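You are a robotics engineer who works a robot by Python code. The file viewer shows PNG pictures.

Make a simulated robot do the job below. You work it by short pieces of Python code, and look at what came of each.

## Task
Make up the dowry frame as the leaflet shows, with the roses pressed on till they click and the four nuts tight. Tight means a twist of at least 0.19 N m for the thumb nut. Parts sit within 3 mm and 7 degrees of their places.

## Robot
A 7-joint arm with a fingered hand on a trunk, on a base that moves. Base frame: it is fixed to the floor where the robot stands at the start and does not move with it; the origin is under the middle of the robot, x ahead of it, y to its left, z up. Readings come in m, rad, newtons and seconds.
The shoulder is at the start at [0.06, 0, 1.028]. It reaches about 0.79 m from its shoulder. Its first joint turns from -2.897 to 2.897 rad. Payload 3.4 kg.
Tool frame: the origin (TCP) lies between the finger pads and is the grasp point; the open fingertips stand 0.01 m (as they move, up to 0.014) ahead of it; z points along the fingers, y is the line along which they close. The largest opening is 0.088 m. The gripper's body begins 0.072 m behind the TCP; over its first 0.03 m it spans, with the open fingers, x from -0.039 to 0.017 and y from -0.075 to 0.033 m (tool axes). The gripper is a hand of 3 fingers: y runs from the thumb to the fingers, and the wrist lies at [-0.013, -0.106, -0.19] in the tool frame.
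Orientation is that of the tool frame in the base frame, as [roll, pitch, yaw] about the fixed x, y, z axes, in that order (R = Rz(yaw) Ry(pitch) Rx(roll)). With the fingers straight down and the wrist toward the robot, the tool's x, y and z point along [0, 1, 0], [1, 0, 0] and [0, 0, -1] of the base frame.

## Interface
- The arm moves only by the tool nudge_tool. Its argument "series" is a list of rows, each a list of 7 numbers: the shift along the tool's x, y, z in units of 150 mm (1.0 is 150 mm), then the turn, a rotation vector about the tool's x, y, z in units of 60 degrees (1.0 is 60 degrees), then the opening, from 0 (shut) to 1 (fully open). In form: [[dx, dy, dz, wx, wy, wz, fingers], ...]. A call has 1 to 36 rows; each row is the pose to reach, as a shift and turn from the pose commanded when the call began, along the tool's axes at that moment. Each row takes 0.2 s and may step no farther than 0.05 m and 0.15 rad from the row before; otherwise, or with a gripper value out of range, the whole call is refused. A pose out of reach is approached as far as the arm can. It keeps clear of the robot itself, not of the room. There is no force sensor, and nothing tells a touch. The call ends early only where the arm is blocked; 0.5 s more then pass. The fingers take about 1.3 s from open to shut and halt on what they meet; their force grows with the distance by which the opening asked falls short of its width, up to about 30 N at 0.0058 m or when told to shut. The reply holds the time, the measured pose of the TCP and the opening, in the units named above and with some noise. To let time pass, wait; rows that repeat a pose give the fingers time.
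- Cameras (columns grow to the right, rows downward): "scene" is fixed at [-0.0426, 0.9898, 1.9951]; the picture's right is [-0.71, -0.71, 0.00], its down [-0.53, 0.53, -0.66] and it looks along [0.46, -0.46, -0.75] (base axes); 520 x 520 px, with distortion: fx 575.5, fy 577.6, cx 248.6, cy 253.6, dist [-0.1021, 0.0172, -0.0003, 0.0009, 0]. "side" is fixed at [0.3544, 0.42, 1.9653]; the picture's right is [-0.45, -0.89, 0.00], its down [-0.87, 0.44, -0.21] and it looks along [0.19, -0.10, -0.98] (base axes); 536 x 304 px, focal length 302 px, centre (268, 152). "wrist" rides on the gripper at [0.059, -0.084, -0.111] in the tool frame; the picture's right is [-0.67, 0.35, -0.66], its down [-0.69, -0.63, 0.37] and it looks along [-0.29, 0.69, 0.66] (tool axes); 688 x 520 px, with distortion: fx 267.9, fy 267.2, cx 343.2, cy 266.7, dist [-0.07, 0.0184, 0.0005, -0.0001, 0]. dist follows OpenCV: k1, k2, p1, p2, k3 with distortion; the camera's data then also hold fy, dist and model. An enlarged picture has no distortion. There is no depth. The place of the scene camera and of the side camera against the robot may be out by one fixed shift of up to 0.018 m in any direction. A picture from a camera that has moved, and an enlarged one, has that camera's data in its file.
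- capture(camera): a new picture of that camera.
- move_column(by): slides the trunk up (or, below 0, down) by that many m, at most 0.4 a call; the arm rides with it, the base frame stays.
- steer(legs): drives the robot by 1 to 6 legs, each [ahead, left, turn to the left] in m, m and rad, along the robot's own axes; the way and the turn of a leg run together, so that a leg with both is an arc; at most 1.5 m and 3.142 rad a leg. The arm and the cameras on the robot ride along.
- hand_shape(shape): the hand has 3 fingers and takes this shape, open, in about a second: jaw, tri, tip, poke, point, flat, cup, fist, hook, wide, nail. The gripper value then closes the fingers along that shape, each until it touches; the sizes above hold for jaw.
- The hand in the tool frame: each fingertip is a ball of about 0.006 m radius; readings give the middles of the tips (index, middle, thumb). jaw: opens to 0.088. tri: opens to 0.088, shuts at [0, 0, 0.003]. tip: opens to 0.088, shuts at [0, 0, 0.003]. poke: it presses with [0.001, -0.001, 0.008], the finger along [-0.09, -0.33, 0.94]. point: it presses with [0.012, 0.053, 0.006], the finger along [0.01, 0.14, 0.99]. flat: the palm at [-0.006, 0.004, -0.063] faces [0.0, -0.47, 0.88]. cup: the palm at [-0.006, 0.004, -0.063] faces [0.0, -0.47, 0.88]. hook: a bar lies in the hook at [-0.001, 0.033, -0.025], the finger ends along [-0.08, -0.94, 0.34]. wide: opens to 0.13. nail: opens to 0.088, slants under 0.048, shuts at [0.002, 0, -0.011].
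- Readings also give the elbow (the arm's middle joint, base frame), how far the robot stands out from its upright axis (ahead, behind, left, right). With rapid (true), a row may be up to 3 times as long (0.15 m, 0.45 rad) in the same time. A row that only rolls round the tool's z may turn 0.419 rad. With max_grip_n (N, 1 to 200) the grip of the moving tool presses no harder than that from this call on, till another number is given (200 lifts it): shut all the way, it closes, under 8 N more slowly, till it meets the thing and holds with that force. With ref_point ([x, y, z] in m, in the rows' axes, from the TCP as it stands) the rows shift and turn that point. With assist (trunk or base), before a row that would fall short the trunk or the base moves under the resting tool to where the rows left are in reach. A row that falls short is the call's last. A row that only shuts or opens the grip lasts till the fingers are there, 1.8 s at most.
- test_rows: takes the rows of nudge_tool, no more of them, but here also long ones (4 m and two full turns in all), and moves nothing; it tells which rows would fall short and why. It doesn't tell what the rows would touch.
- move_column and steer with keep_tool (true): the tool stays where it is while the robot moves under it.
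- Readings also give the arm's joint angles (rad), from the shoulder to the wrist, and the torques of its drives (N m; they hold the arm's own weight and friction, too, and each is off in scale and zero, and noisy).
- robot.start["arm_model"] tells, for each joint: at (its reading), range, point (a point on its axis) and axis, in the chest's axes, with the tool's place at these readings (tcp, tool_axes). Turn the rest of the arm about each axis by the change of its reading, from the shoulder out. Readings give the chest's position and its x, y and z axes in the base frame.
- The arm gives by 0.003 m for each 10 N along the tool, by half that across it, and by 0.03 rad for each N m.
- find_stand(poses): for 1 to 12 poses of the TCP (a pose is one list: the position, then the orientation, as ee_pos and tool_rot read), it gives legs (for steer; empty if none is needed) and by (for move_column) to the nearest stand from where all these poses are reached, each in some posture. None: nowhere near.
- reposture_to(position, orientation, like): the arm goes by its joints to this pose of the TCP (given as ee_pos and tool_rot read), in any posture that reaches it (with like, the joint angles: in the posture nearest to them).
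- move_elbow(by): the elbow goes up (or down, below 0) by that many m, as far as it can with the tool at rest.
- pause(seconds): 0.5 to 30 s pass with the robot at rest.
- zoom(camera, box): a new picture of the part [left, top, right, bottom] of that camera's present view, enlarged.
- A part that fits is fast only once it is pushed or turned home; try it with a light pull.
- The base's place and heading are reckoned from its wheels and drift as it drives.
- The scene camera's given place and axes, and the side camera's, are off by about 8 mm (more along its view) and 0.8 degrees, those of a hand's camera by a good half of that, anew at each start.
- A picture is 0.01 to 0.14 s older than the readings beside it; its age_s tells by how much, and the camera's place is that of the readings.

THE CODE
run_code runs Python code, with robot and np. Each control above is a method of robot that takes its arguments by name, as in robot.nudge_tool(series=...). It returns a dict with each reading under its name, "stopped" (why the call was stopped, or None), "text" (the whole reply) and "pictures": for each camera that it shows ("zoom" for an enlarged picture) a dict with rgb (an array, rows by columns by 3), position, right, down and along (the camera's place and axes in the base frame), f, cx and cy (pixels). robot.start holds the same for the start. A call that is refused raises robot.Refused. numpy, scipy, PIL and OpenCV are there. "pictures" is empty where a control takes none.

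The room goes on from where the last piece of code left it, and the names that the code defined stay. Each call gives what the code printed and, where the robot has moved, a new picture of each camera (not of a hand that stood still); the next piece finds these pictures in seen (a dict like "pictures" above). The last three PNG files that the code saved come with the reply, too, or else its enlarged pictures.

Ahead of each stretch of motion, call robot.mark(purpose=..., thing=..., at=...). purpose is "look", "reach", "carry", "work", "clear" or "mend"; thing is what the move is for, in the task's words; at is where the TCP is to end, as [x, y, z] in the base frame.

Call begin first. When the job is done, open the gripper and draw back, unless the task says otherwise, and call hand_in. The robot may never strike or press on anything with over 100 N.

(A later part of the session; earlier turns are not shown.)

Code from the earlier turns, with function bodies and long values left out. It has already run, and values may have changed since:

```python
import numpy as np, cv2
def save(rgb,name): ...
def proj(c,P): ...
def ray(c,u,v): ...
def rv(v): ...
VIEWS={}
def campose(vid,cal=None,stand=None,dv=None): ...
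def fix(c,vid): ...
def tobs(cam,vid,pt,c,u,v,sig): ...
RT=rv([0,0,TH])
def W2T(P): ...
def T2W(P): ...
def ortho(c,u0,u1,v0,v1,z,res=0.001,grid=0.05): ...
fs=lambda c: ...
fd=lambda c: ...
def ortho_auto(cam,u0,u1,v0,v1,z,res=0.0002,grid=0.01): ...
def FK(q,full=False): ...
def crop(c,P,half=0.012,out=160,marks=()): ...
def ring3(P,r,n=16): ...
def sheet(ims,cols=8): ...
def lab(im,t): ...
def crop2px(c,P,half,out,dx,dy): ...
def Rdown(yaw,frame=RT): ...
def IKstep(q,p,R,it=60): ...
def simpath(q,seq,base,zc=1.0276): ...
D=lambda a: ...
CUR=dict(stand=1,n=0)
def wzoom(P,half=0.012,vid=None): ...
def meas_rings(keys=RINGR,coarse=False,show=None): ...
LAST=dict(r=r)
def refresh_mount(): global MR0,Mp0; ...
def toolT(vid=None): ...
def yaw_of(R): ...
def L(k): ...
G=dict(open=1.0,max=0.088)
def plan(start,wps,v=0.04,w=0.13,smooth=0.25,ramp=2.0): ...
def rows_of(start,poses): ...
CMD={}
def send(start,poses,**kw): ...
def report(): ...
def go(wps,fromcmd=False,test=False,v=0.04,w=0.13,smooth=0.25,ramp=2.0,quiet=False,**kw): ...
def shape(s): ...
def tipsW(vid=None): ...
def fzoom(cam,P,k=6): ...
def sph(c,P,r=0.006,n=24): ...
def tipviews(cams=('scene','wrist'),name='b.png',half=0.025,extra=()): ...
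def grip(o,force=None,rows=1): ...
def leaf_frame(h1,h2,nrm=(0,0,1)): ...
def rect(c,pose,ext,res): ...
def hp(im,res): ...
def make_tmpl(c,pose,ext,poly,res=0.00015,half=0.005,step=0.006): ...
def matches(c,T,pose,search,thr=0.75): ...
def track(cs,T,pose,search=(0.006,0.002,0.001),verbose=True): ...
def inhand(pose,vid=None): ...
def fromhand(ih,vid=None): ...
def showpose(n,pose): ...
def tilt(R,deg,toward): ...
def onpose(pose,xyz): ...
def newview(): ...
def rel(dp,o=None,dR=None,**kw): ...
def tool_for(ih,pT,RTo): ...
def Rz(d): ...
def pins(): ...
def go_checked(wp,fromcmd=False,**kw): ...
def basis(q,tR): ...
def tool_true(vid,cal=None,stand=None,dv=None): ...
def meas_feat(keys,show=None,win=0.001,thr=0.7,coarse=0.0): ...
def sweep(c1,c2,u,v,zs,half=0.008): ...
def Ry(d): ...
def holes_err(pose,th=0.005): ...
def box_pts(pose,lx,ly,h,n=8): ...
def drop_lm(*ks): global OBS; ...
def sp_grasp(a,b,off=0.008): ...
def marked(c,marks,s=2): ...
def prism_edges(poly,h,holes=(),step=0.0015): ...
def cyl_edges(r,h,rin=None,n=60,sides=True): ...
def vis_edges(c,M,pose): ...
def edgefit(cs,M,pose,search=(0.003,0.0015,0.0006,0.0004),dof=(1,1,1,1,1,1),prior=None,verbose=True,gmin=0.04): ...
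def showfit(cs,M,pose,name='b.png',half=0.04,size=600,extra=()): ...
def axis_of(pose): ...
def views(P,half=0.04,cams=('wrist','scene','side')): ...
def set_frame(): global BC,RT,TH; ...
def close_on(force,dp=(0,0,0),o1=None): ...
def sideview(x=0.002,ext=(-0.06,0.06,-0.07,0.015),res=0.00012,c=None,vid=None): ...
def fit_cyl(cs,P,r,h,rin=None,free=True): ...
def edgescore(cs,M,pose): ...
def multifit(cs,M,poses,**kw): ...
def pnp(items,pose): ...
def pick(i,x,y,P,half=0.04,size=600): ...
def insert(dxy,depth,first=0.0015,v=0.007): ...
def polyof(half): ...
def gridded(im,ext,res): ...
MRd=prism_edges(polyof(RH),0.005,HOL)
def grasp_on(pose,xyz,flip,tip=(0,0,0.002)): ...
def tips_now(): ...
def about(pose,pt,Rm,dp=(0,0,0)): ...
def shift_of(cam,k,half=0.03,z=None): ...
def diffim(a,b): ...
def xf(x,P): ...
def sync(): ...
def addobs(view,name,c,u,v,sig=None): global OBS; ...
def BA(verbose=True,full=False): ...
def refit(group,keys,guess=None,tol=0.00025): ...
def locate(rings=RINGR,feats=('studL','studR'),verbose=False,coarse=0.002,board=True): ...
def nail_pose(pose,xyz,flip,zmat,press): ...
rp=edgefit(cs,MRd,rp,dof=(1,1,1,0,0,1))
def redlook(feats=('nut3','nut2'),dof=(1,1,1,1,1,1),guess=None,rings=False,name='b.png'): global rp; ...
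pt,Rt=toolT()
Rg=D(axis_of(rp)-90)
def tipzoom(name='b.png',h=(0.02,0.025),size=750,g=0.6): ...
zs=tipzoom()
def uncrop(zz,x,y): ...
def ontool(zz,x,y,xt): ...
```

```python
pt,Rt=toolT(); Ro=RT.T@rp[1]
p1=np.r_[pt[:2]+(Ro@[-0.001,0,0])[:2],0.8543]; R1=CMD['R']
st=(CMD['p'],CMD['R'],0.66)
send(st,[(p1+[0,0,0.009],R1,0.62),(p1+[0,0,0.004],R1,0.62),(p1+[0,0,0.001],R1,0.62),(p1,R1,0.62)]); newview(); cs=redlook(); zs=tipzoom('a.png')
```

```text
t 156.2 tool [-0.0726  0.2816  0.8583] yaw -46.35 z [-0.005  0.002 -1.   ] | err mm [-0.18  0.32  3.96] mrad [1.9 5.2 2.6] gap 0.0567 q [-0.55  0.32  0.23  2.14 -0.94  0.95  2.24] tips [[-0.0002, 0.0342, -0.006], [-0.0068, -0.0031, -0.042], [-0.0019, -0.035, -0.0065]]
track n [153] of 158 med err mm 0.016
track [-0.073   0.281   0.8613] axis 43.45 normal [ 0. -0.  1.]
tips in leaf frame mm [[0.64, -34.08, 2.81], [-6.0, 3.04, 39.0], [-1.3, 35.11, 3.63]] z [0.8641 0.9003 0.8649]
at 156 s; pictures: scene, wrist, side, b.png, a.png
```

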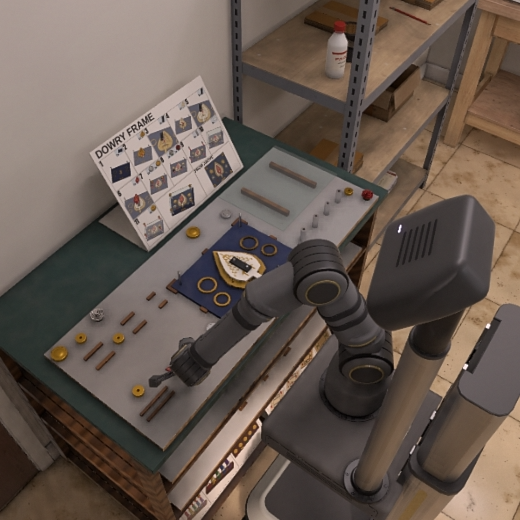

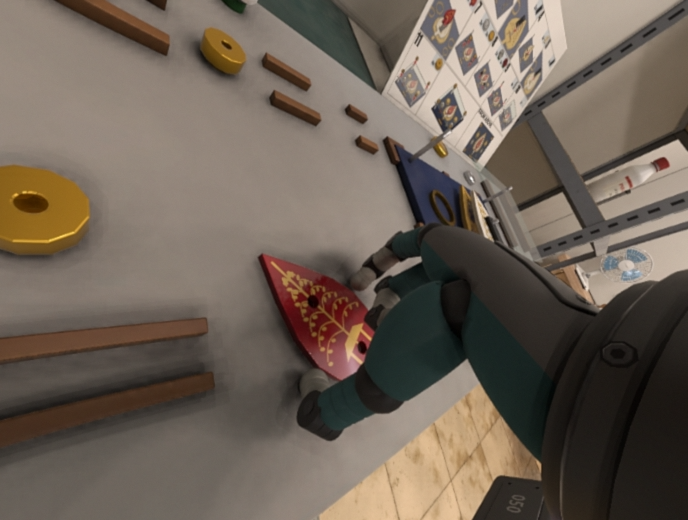

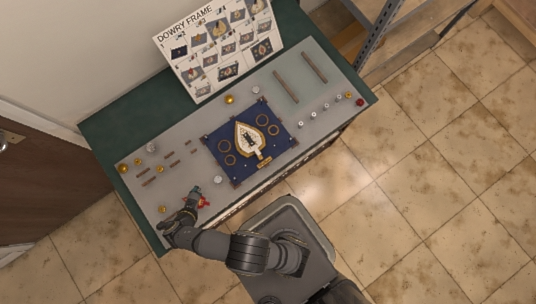

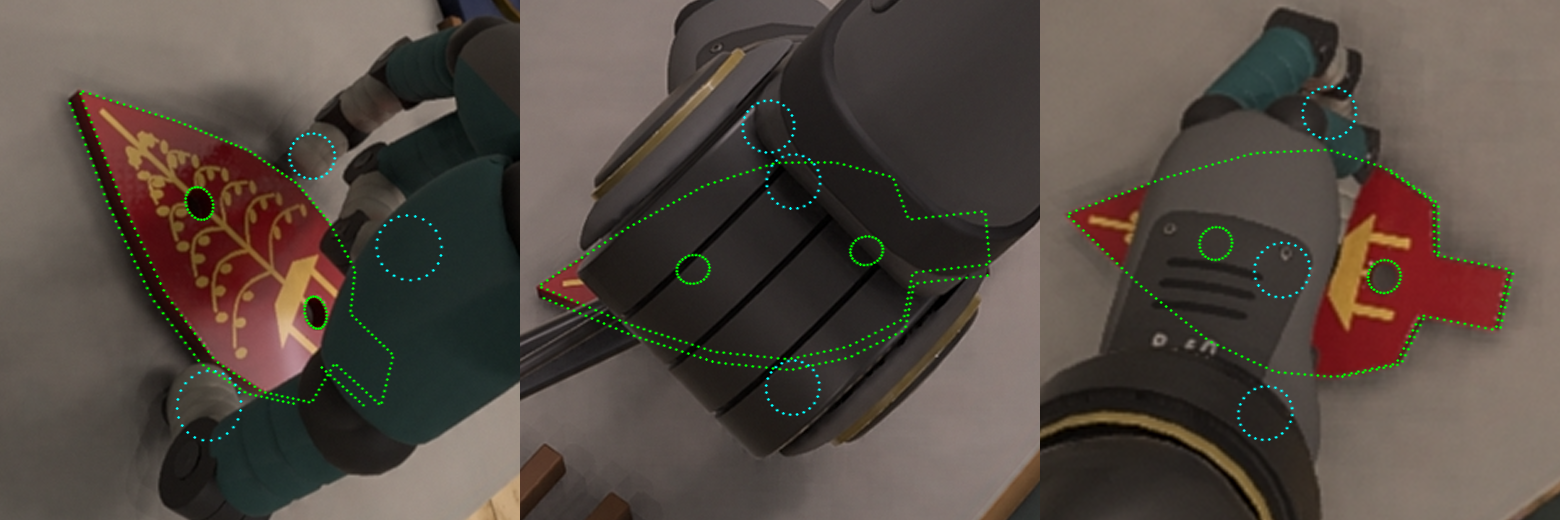

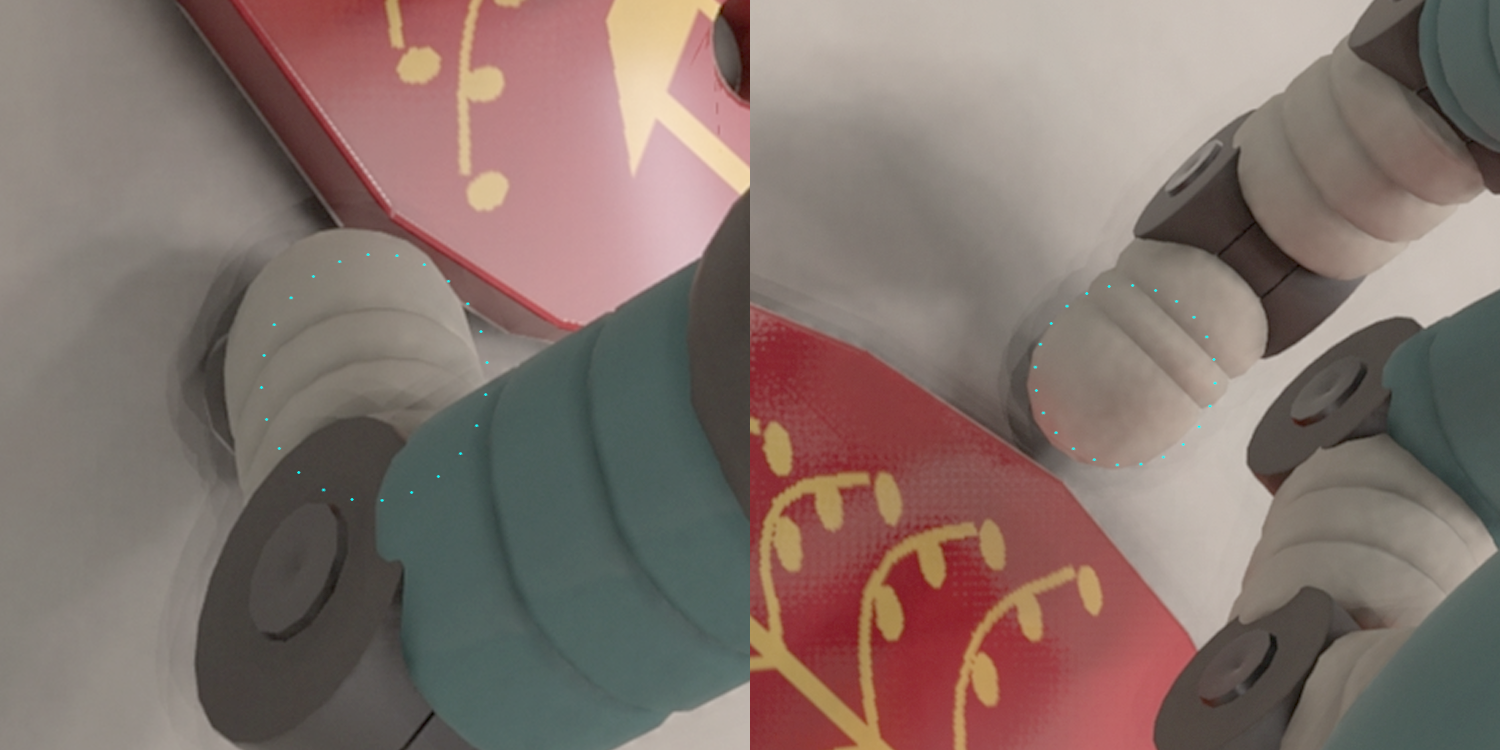

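```python
close_on(1.2,(0,0,0)); cs=redlook(); zs=tipzoom('a.png'); print([tips_now().round(4).tolist() for i in range(1)])
```

```text
t 156.9 tool [-0.0731  0.2821  0.8583] yaw -46.39 z [-0.006 -0.001 -1.   ] | err mm [-0.72  0.89  3.95] mrad [-0.6  5.8  1.9] gap 0.0557 q [-0.55  0.32  0.23  2.14 -0.94  0.95  2.25] tips [[-0.0002, 0.0342, -0.006], [-0.0068, -0.0031, -0.042], [-0.0007, -0.0351, -0.0064]]
track n [152] of 158 med err mm 0.014
track [-0.0733  0.2812  0.8619] axis 43.42 normal [0.001 0.002 1.   ]
tips in leaf frame mm [[0.73, -33.7, 2.23], [-5.89, 3.42, 38.42], [-0.01, 35.6, 2.95]] z [0.8641 0.9003 0.8648]
[[[-0.0011, 0.0365, 0.002], [-0.0077, -0.0002, -0.0339], [-0.0019, -0.0321, 0.0012]]]
at 157 s; pictures: scene, wrist, side, b.png, a.png
```

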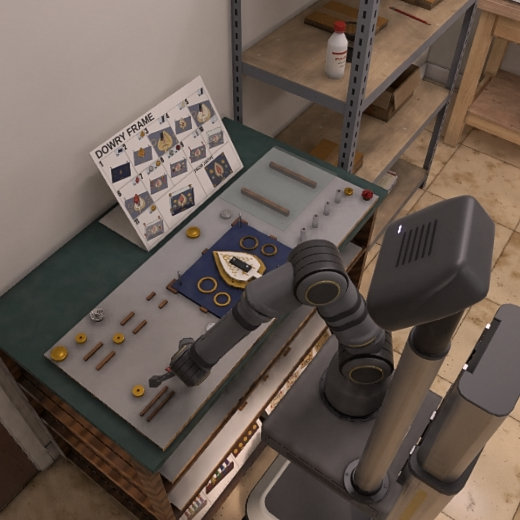

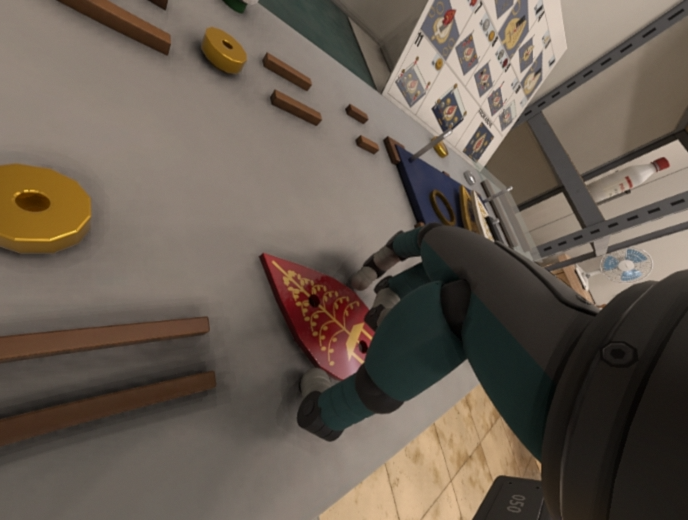

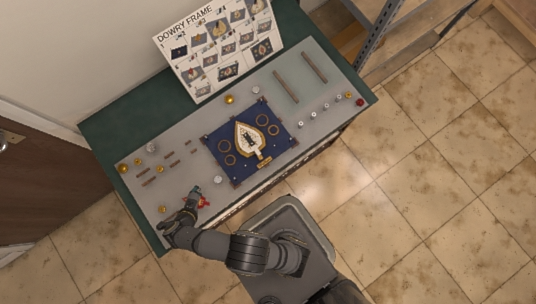

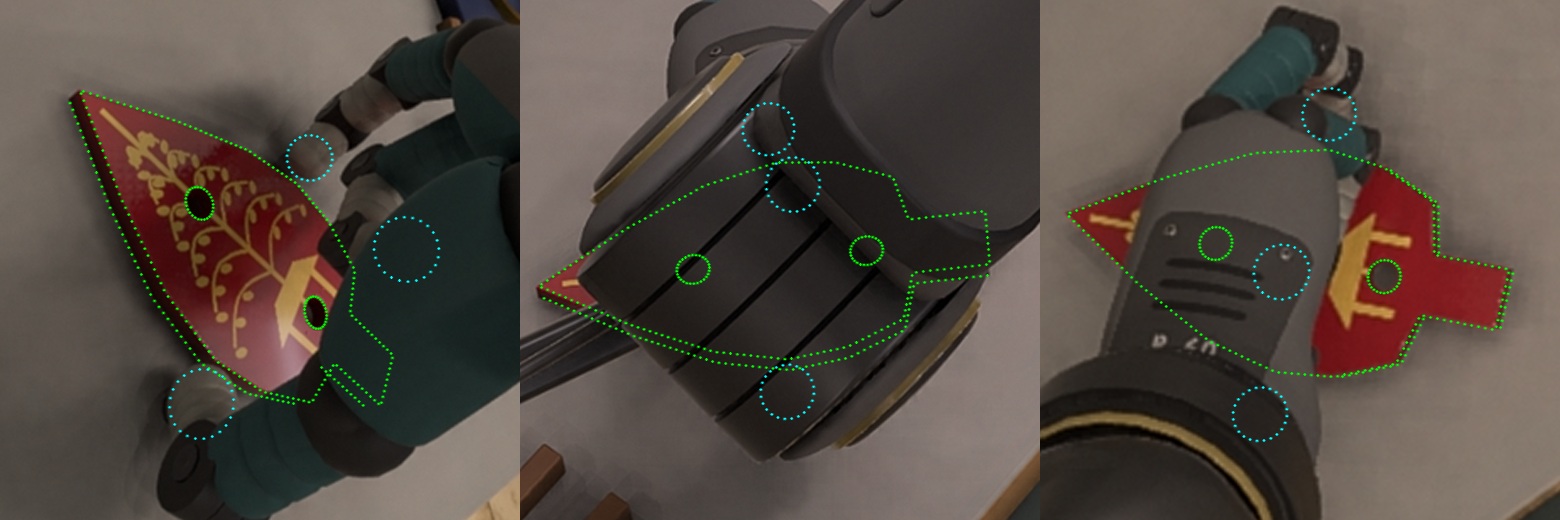

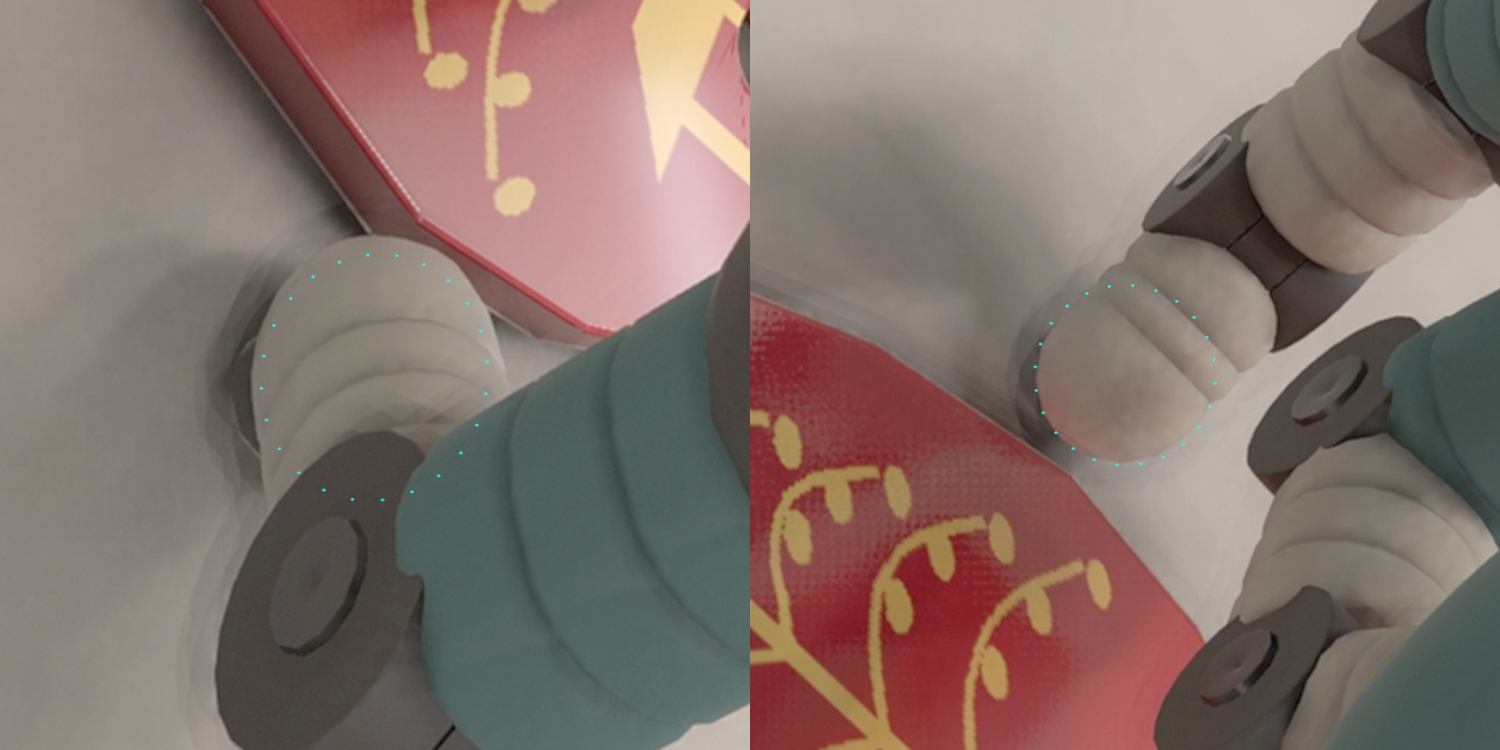

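```python
close_on(5,(0,0,0.0006),0.0); cs=redlook(); zs=tipzoom('a.png')
```

```text
t 157.9 tool [-0.0723  0.282   0.8553] yaw -46.44 z [-0.006 -0.001 -1.   ] | err mm [0.06 0.71 0.42] mrad [-1.4  5.7  0.9] gap 0.053 q [-0.55  0.33  0.23  2.14 -0.94  0.95  2.25] tips [[0.001, 0.0283, -0.0074], [-0.0064, -0.0028, -0.0471], [-0.0014, -0.0329, -0.0092]]
track n [153] of 158 med err mm 0.015
track [-0.0737  0.2824  0.8609] axis 43.48 normal [-0.001  0.003  1.   ]
tips in leaf frame mm [[1.77, -29.58, 1.64], [-5.54, 1.27, 41.55], [-0.71, 31.6, 3.81]] z [0.8626 0.9025 0.8646]
at 158 s; pictures: scene, wrist, side, b.png, a.png
```

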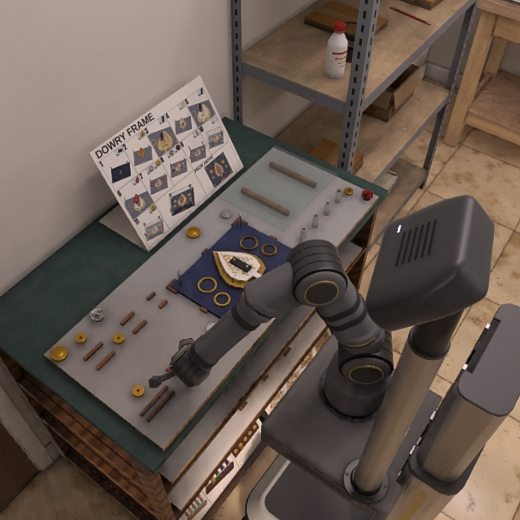

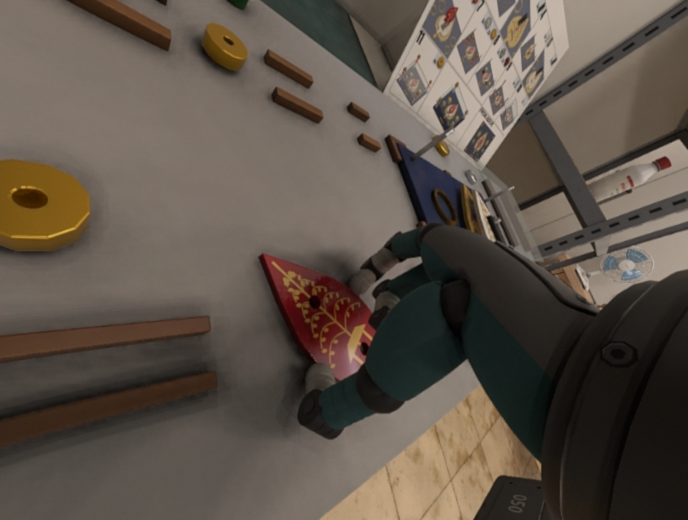

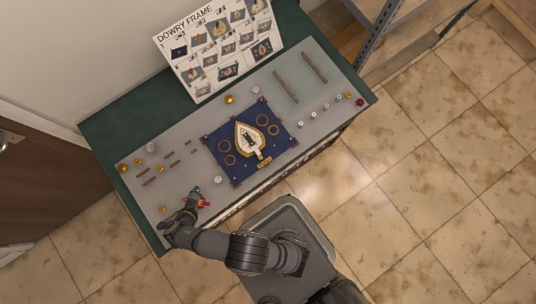

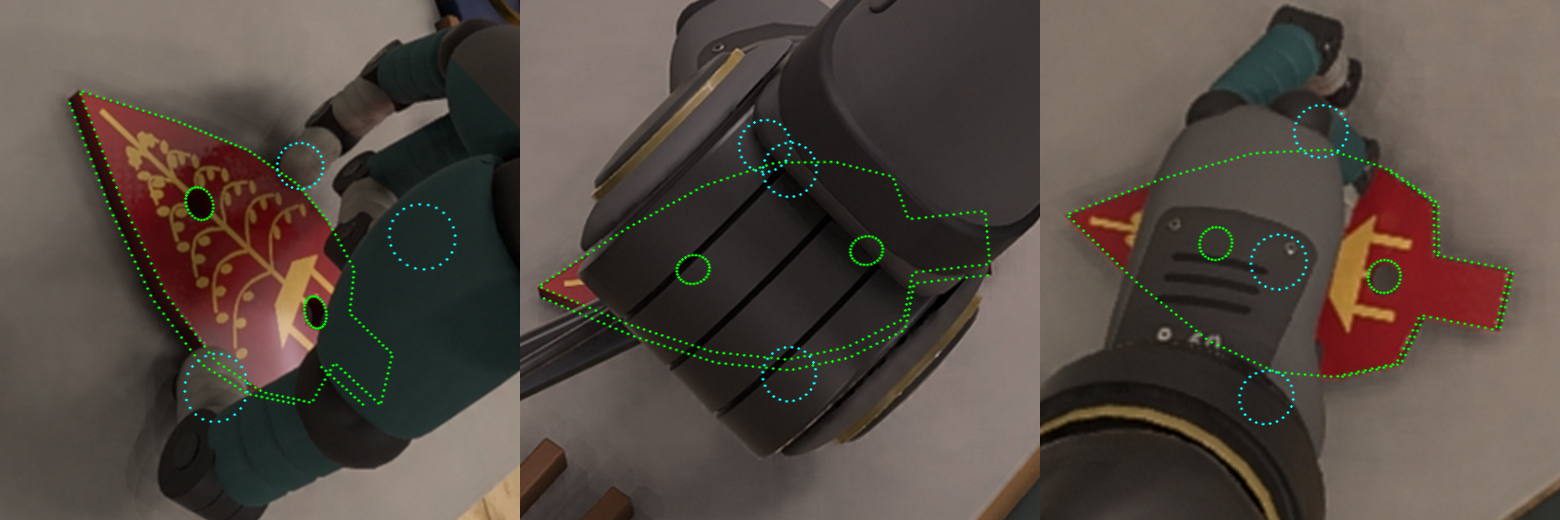

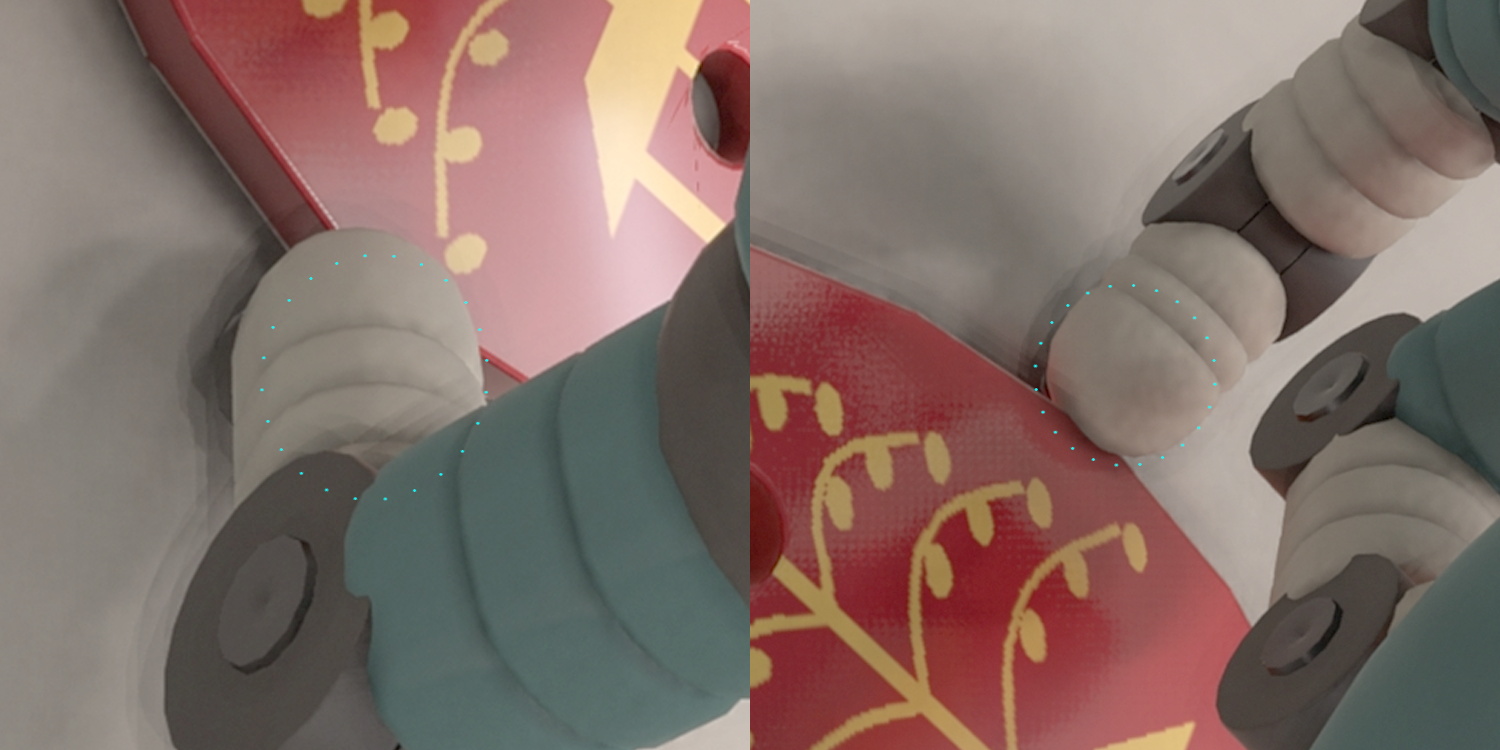

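```python
Ro=RT.T@rp[1]; dR=rv(Ro[:,0]*np.radians(-1.0)); p1=CMD['p']+[0,0,-0.002]; R1=dR@CMD['R']
send((CMD['p'],CMD['R'],0.0),[(p1,R1,0.0),(p1,R1,0.0)],max_grip_n=1.5); newview(); cs=redlook(); zs=tipzoom('a.png')
```

```text
t 158.9 tool [-0.073   0.2825  0.8539] yaw -46.4 z [ 0.003 -0.012 -1.   ] | err mm [-0.57  1.24  1.03] mrad [0.5 9.  1.6] gap 0.0498 q [-0.56  0.34  0.23  2.14 -0.96  0.96  2.27] tips [[0.0005, 0.0314, -0.0099], [-0.0067, -0.0028, -0.0448], [-0.0007, -0.031, -0.0102]]
track n [149] of 158 med err mm 0.012
track [-0.0737  0.2821  0.8614] axis 43.52 normal [-0.     0.002  1.   ]
tips in leaf frame mm [[1.44, -31.49, 2.72], [-5.63, 3.01, 37.34], [0.16, 30.9, 2.47]] z [0.8642 0.8987 0.8638]
at 159 s; pictures: scene, wrist, side, b.png, a.png
```

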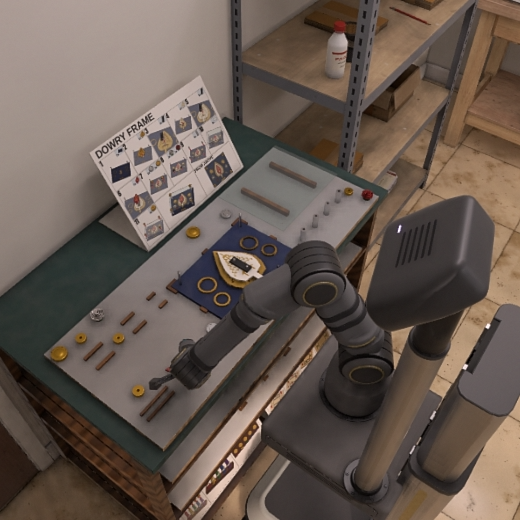

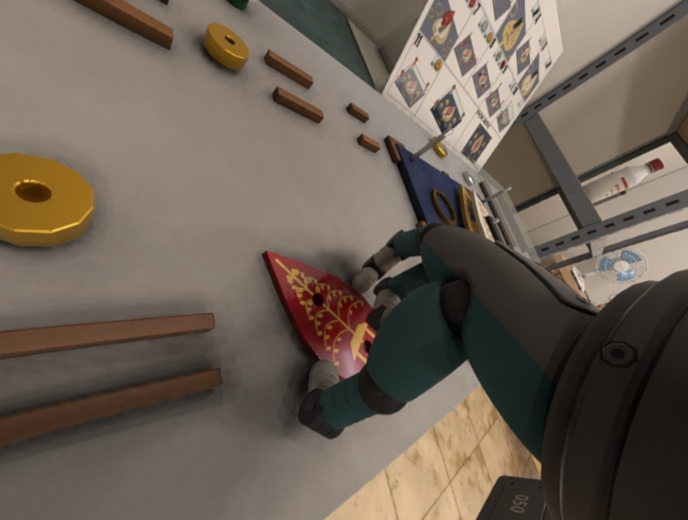

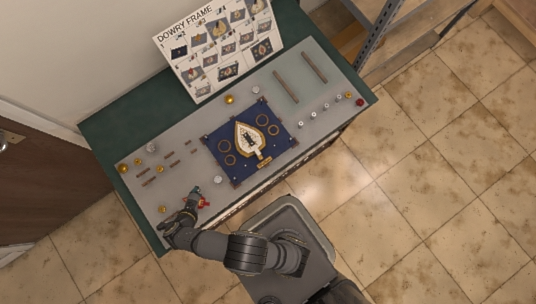

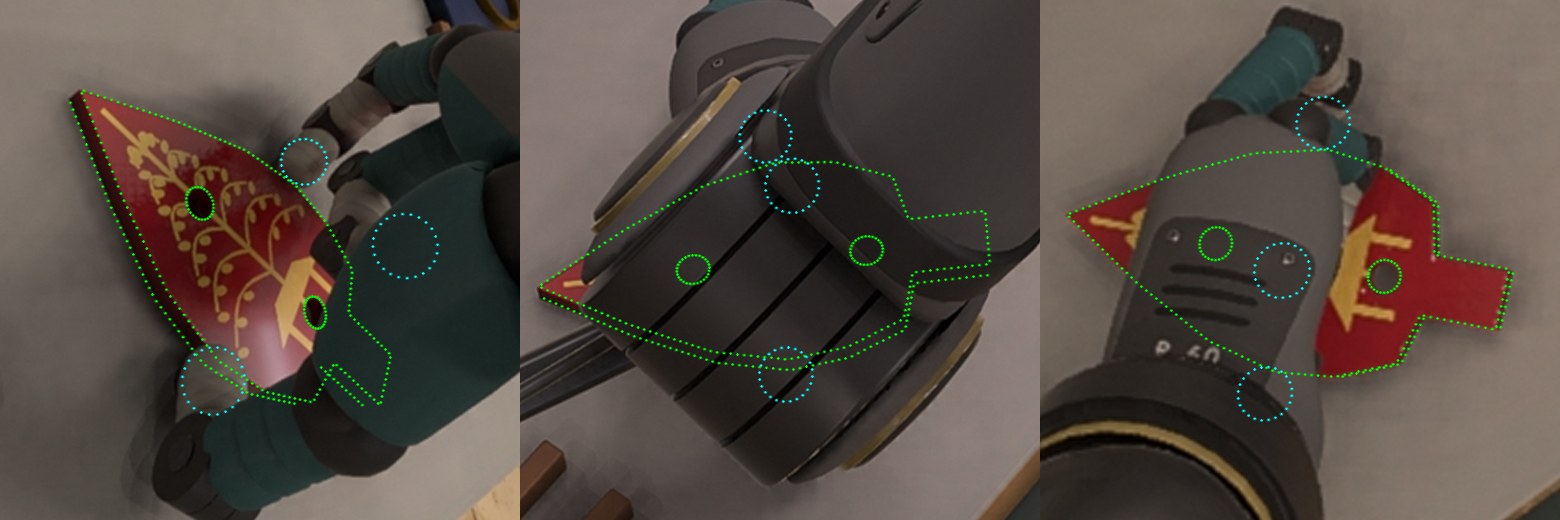

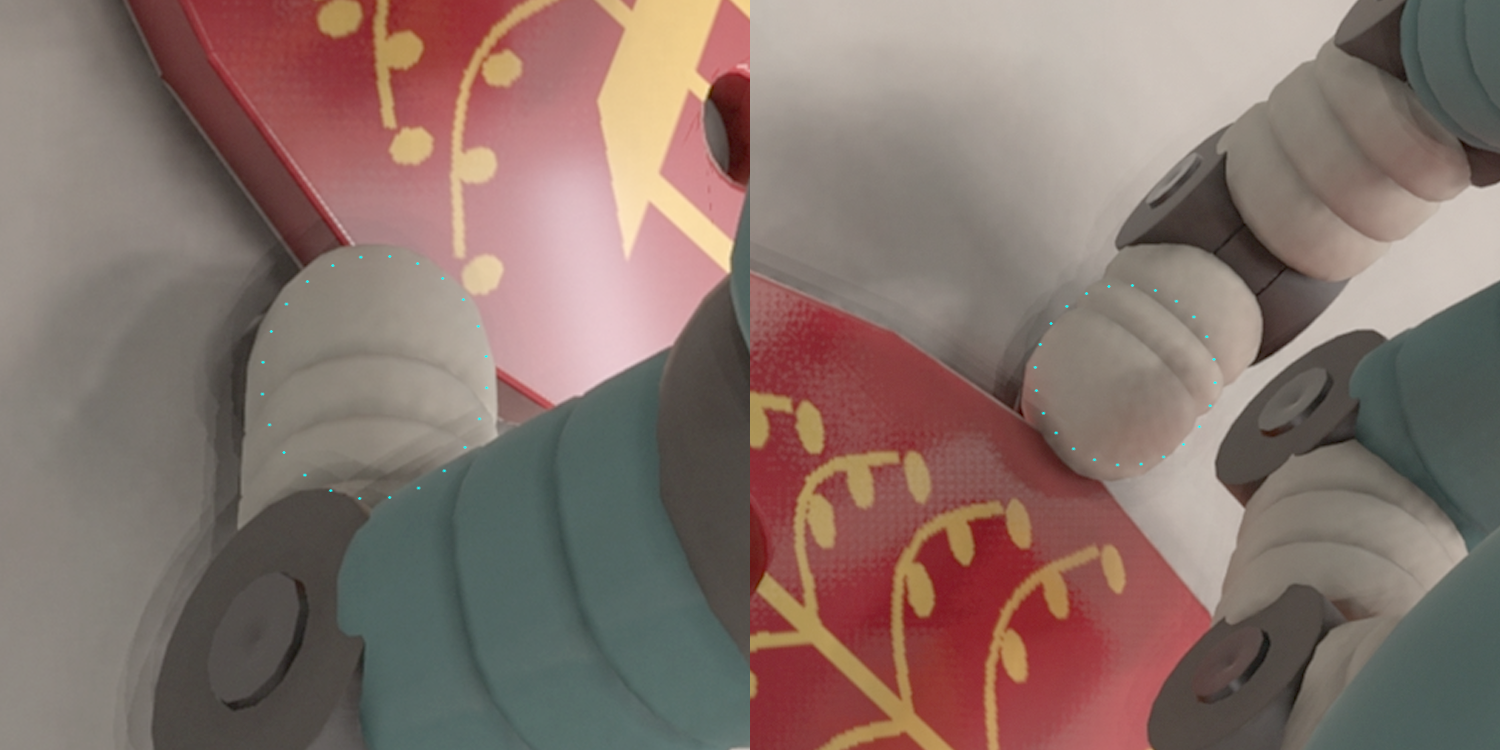

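```python
ih=inhand(rp); p0=CMD['p'].copy(); R0=CMD['R']; Z=lambda a:rv([0,0,np.radians(a)])
robot.mark(purpose='carry',thing='red leaf',at=list(T2W(p0+[-0.0025,0.085,0.008])))
rows=[(p0+[0,0.002,0.011],R0,0),(p0+[-0.001,0.033,0.021],Z(6)@R0,0),(p0+[-0.002,0.070,0.021],Z(13)@R0,0),(p0+[-0.0025,0.085,0.013],Z(16.5)@R0,0),(p0+[-0.0025,0.085,0.008],Z(16.5)@R0,0)]
send((p0,R0,0),rows); newview(); report()
g=fromhand(ih); showpose('expected',g); cs=views(g[0],0.09); showfit(cs,MRd,g,half=0.09,size=520)
```

```text
t 160.5 tool [-0.0736  0.3659  0.856 ] yaw -29.7 z [ 0.01  -0.017 -1.   ] | err mm [ 1.32 -0.32 -4.92] mrad [-8.4  5.   4.9] gap 0.0286 q [-0.62  0.44  0.34  2.   -1.05  0.97  2.18] tips [[0.0005, 0.0188, -0.0098], [-0.0067, -0.0028, -0.0391], [-0.0002, -0.0232, -0.0112]]
expected [-0.0742  0.3653  0.8634] axis 60.21 normal [-0.005  0.008  1.   ]
at 161 s; pictures: scene, wrist, side, b.png
```

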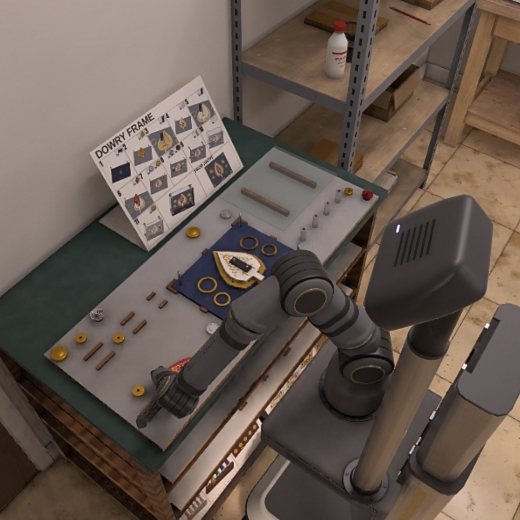

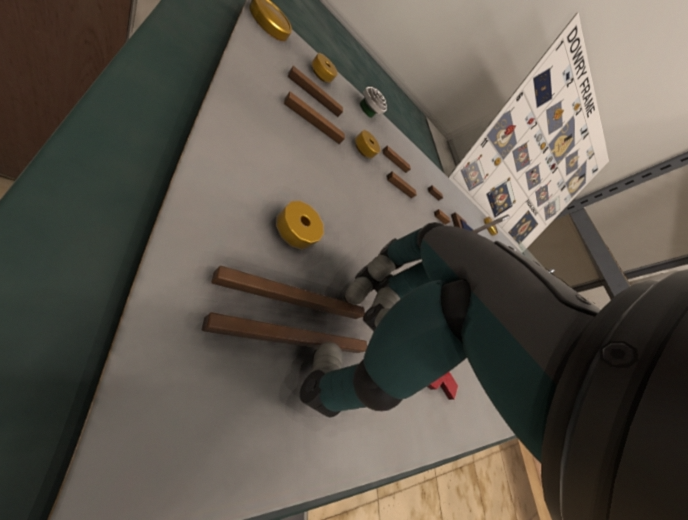

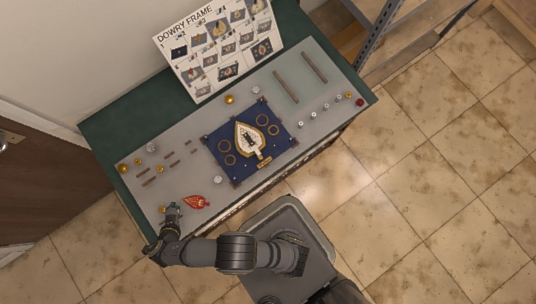

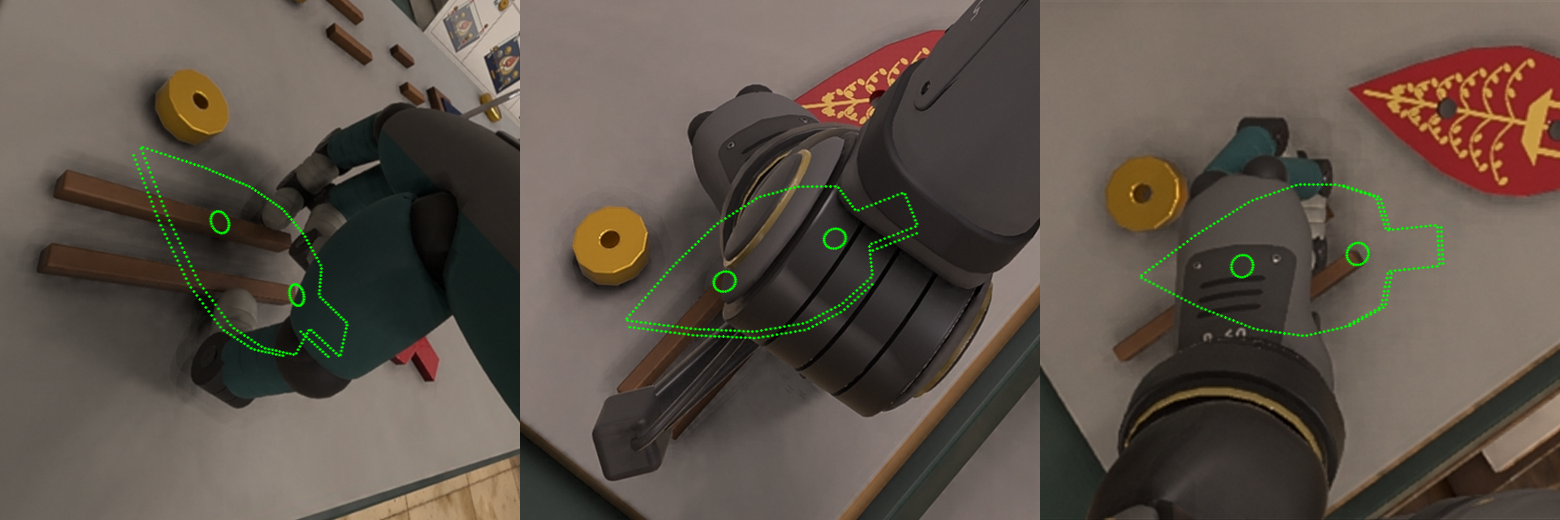

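```python
t=robot.test_rows(series=[[0,0,0,0,0,0,0.0]]); print(t['text']); print(LAST['r']['text'][:1500])
print((tips_now()-VIEWS[CUR['vid']]['tips']).round(4))
cs=[fzoom('scene',rp[0]),fzoom('side',rp[0])]; rp=edgefit(cs[1:],MRd,(np.r_[rp[0][:2],T2W([0,0,0.8612])[2]],rv([0,0,np.arctan2(rp[1][1,0],rp[1][0,0])])),dof=(1,1,0,0,0,1)); showpose('red',rp); showfit(cs,MRd,rp,half=0.07,size=500)
# the mat's front edge
z=fzoom('scene',T2W([-0.15,0.2,0.856])); save(ortho(z,-0.18,-0.12,0.14,0.27,0.856,0.00015,0.01),'a.png')
```

```text
every row is in reach
fingertips at the last pose, as now bent (base frame): [[0.511, 0.711, 0.865], [0.488, 0.712, 0.895], [0.472, 0.726, 0.865]]
t: 160.5
ee_pos: [0.4949, 0.7179, 0.8544]
tool_rot: [3.125, 0.008, 1.211]
finger_gap: 0.0286
shape: nail
fingertips: [[0.0005, 0.0188, -0.0098], [-0.0067, -0.0028, -0.0391], [-0.0002, -0.0232, -0.0112]]
joint angles: [-0.62, 0.435, 0.342, 2.005, -1.054, 0.97, 2.18]
joint torques: [0.98, -8.24, 0.75, -3.43, 0.16, 0.15, -0.07]
elbow: [0.3058, 0.5229, 1.2523]
joints allow a turn about the tool's z of: [2.269, -6.283]
trunk travel left (down, up): [-0.501, 0.089]
robot x, y, heading: [0.1585, 0.4137, 0.155]
stands out: [0.43, 0.257, 0.374, 0.27]
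chest position: [0.1578, 0.4125, 1.0272]
chest axes: [[0.988, 0.1542, 0.0003], [-0.1542, 0.988, -0.001], [-0.0005, 0.001, 1.0]]
[[-0.0015 -0.0008 -0.0002]
 [-0.0018 -0.0006 -0.0012]
 [-0.0005 -0.0006  0.0004]]
edgefit n [262] within 0.15mm 0.62
red [-0.0742  0.2826  0.8612] axis 43.55 normal [0. 0. 1.]
at 161 s; pictures: scene, wrist, side, b.png, a.png
```

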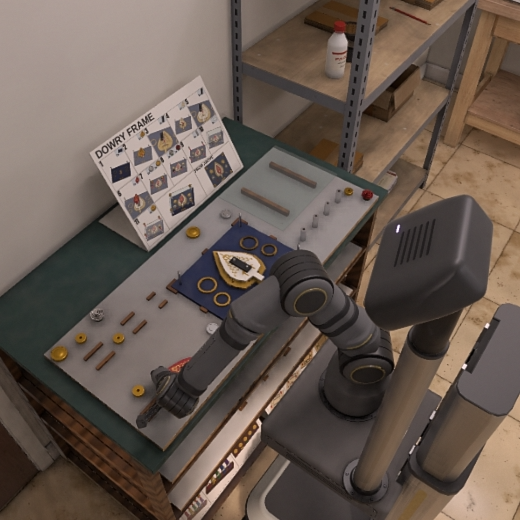

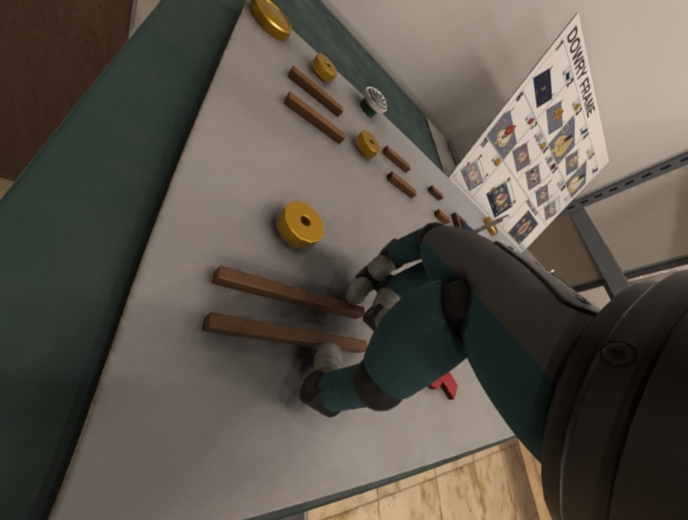

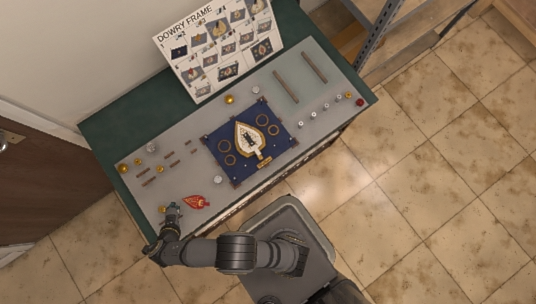

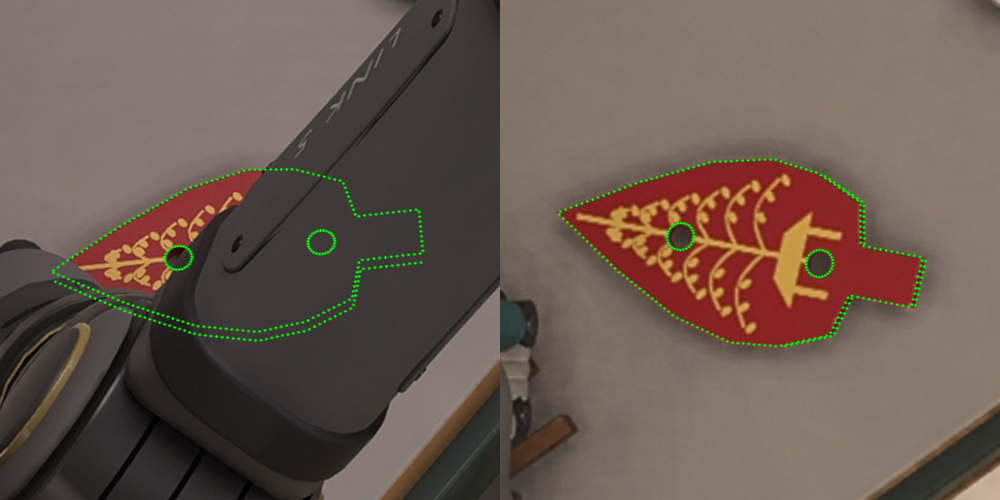

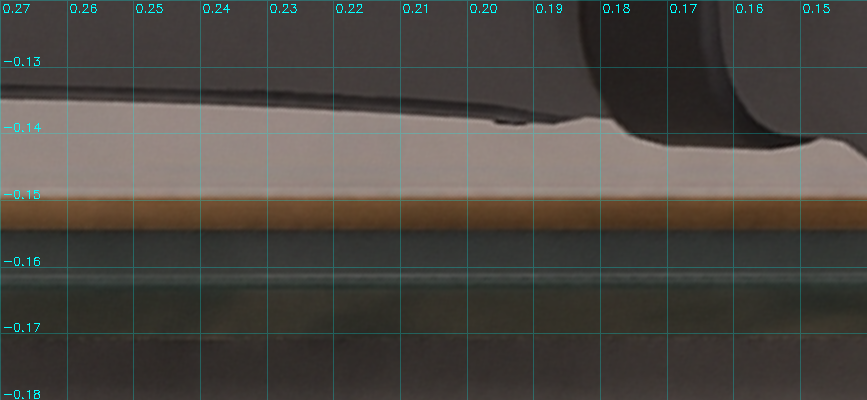

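```python
def resync():
    pt,Rt=toolT(); off=(tips_now()-VIEWS[CUR['vid']]['tips']).mean(0); CMD.update(p=pt+Rt@off,R=Rt); print('cmd - tool (mm)',(Rt@off*1000).round(1))
resync()
NT2=np.array([0.002,-0.001,-0.0103])
Rg=D(axis_of(rp)-90); c=onpose(rp,[-0.040,0,0]); pg=np.r_[c[:2],0.856+0.007]-Rg@NT2; print(pg)
robot.mark(purpose='reach',thing='red leaf',at=list(T2W(pg)))
p0=CMD['p'].copy(); R0=CMD['R']; G['open']=0.33
go_checked([(p0+[0,0,0.002],R0,0.42),(p0+[0,0,0.018],R0,0.42),(pg+[0.004,0.015,0.02],Rg,0.28),(pg+[0,0,0.003],Rg,0.28)],fromcmd=True,v=0.03,quiet=True)
cs=redlook(); zs=tipzoom('a.png')
```

```text
cmd - tool (mm) [-1.2 -0.8  0.4]
[-0.10391827  0.25294733  0.8527    ]
t 162.5 tool [-0.107   0.2533  0.8551] yaw -46.87 z [-0.     0.007 -1.   ] | err mm [-3.13  0.39 -0.62] mrad [ 6.6  0.4 -7.2] gap 0.0259 q [-0.51  0.2   0.27  2.33 -0.96  0.9   2.32] tips [[0.0005, 0.0188, -0.0098], [-0.0077, -0.0032, -0.0402], [0.001, -0.0197, -0.011]]
track n [158] of 158 med err mm 0.012
track [-0.0754  0.2827  0.8614] axis 43.48 normal [-0.001 -0.     1.   ]
tips in leaf frame mm [[-42.8, -18.36, 3.39], [-50.98, 3.53, 33.88], [-42.07, 20.13, 4.8]] z [0.8648 0.8953 0.8662]
at 163 s; pictures: scene, wrist, side, b.png, a.png
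```

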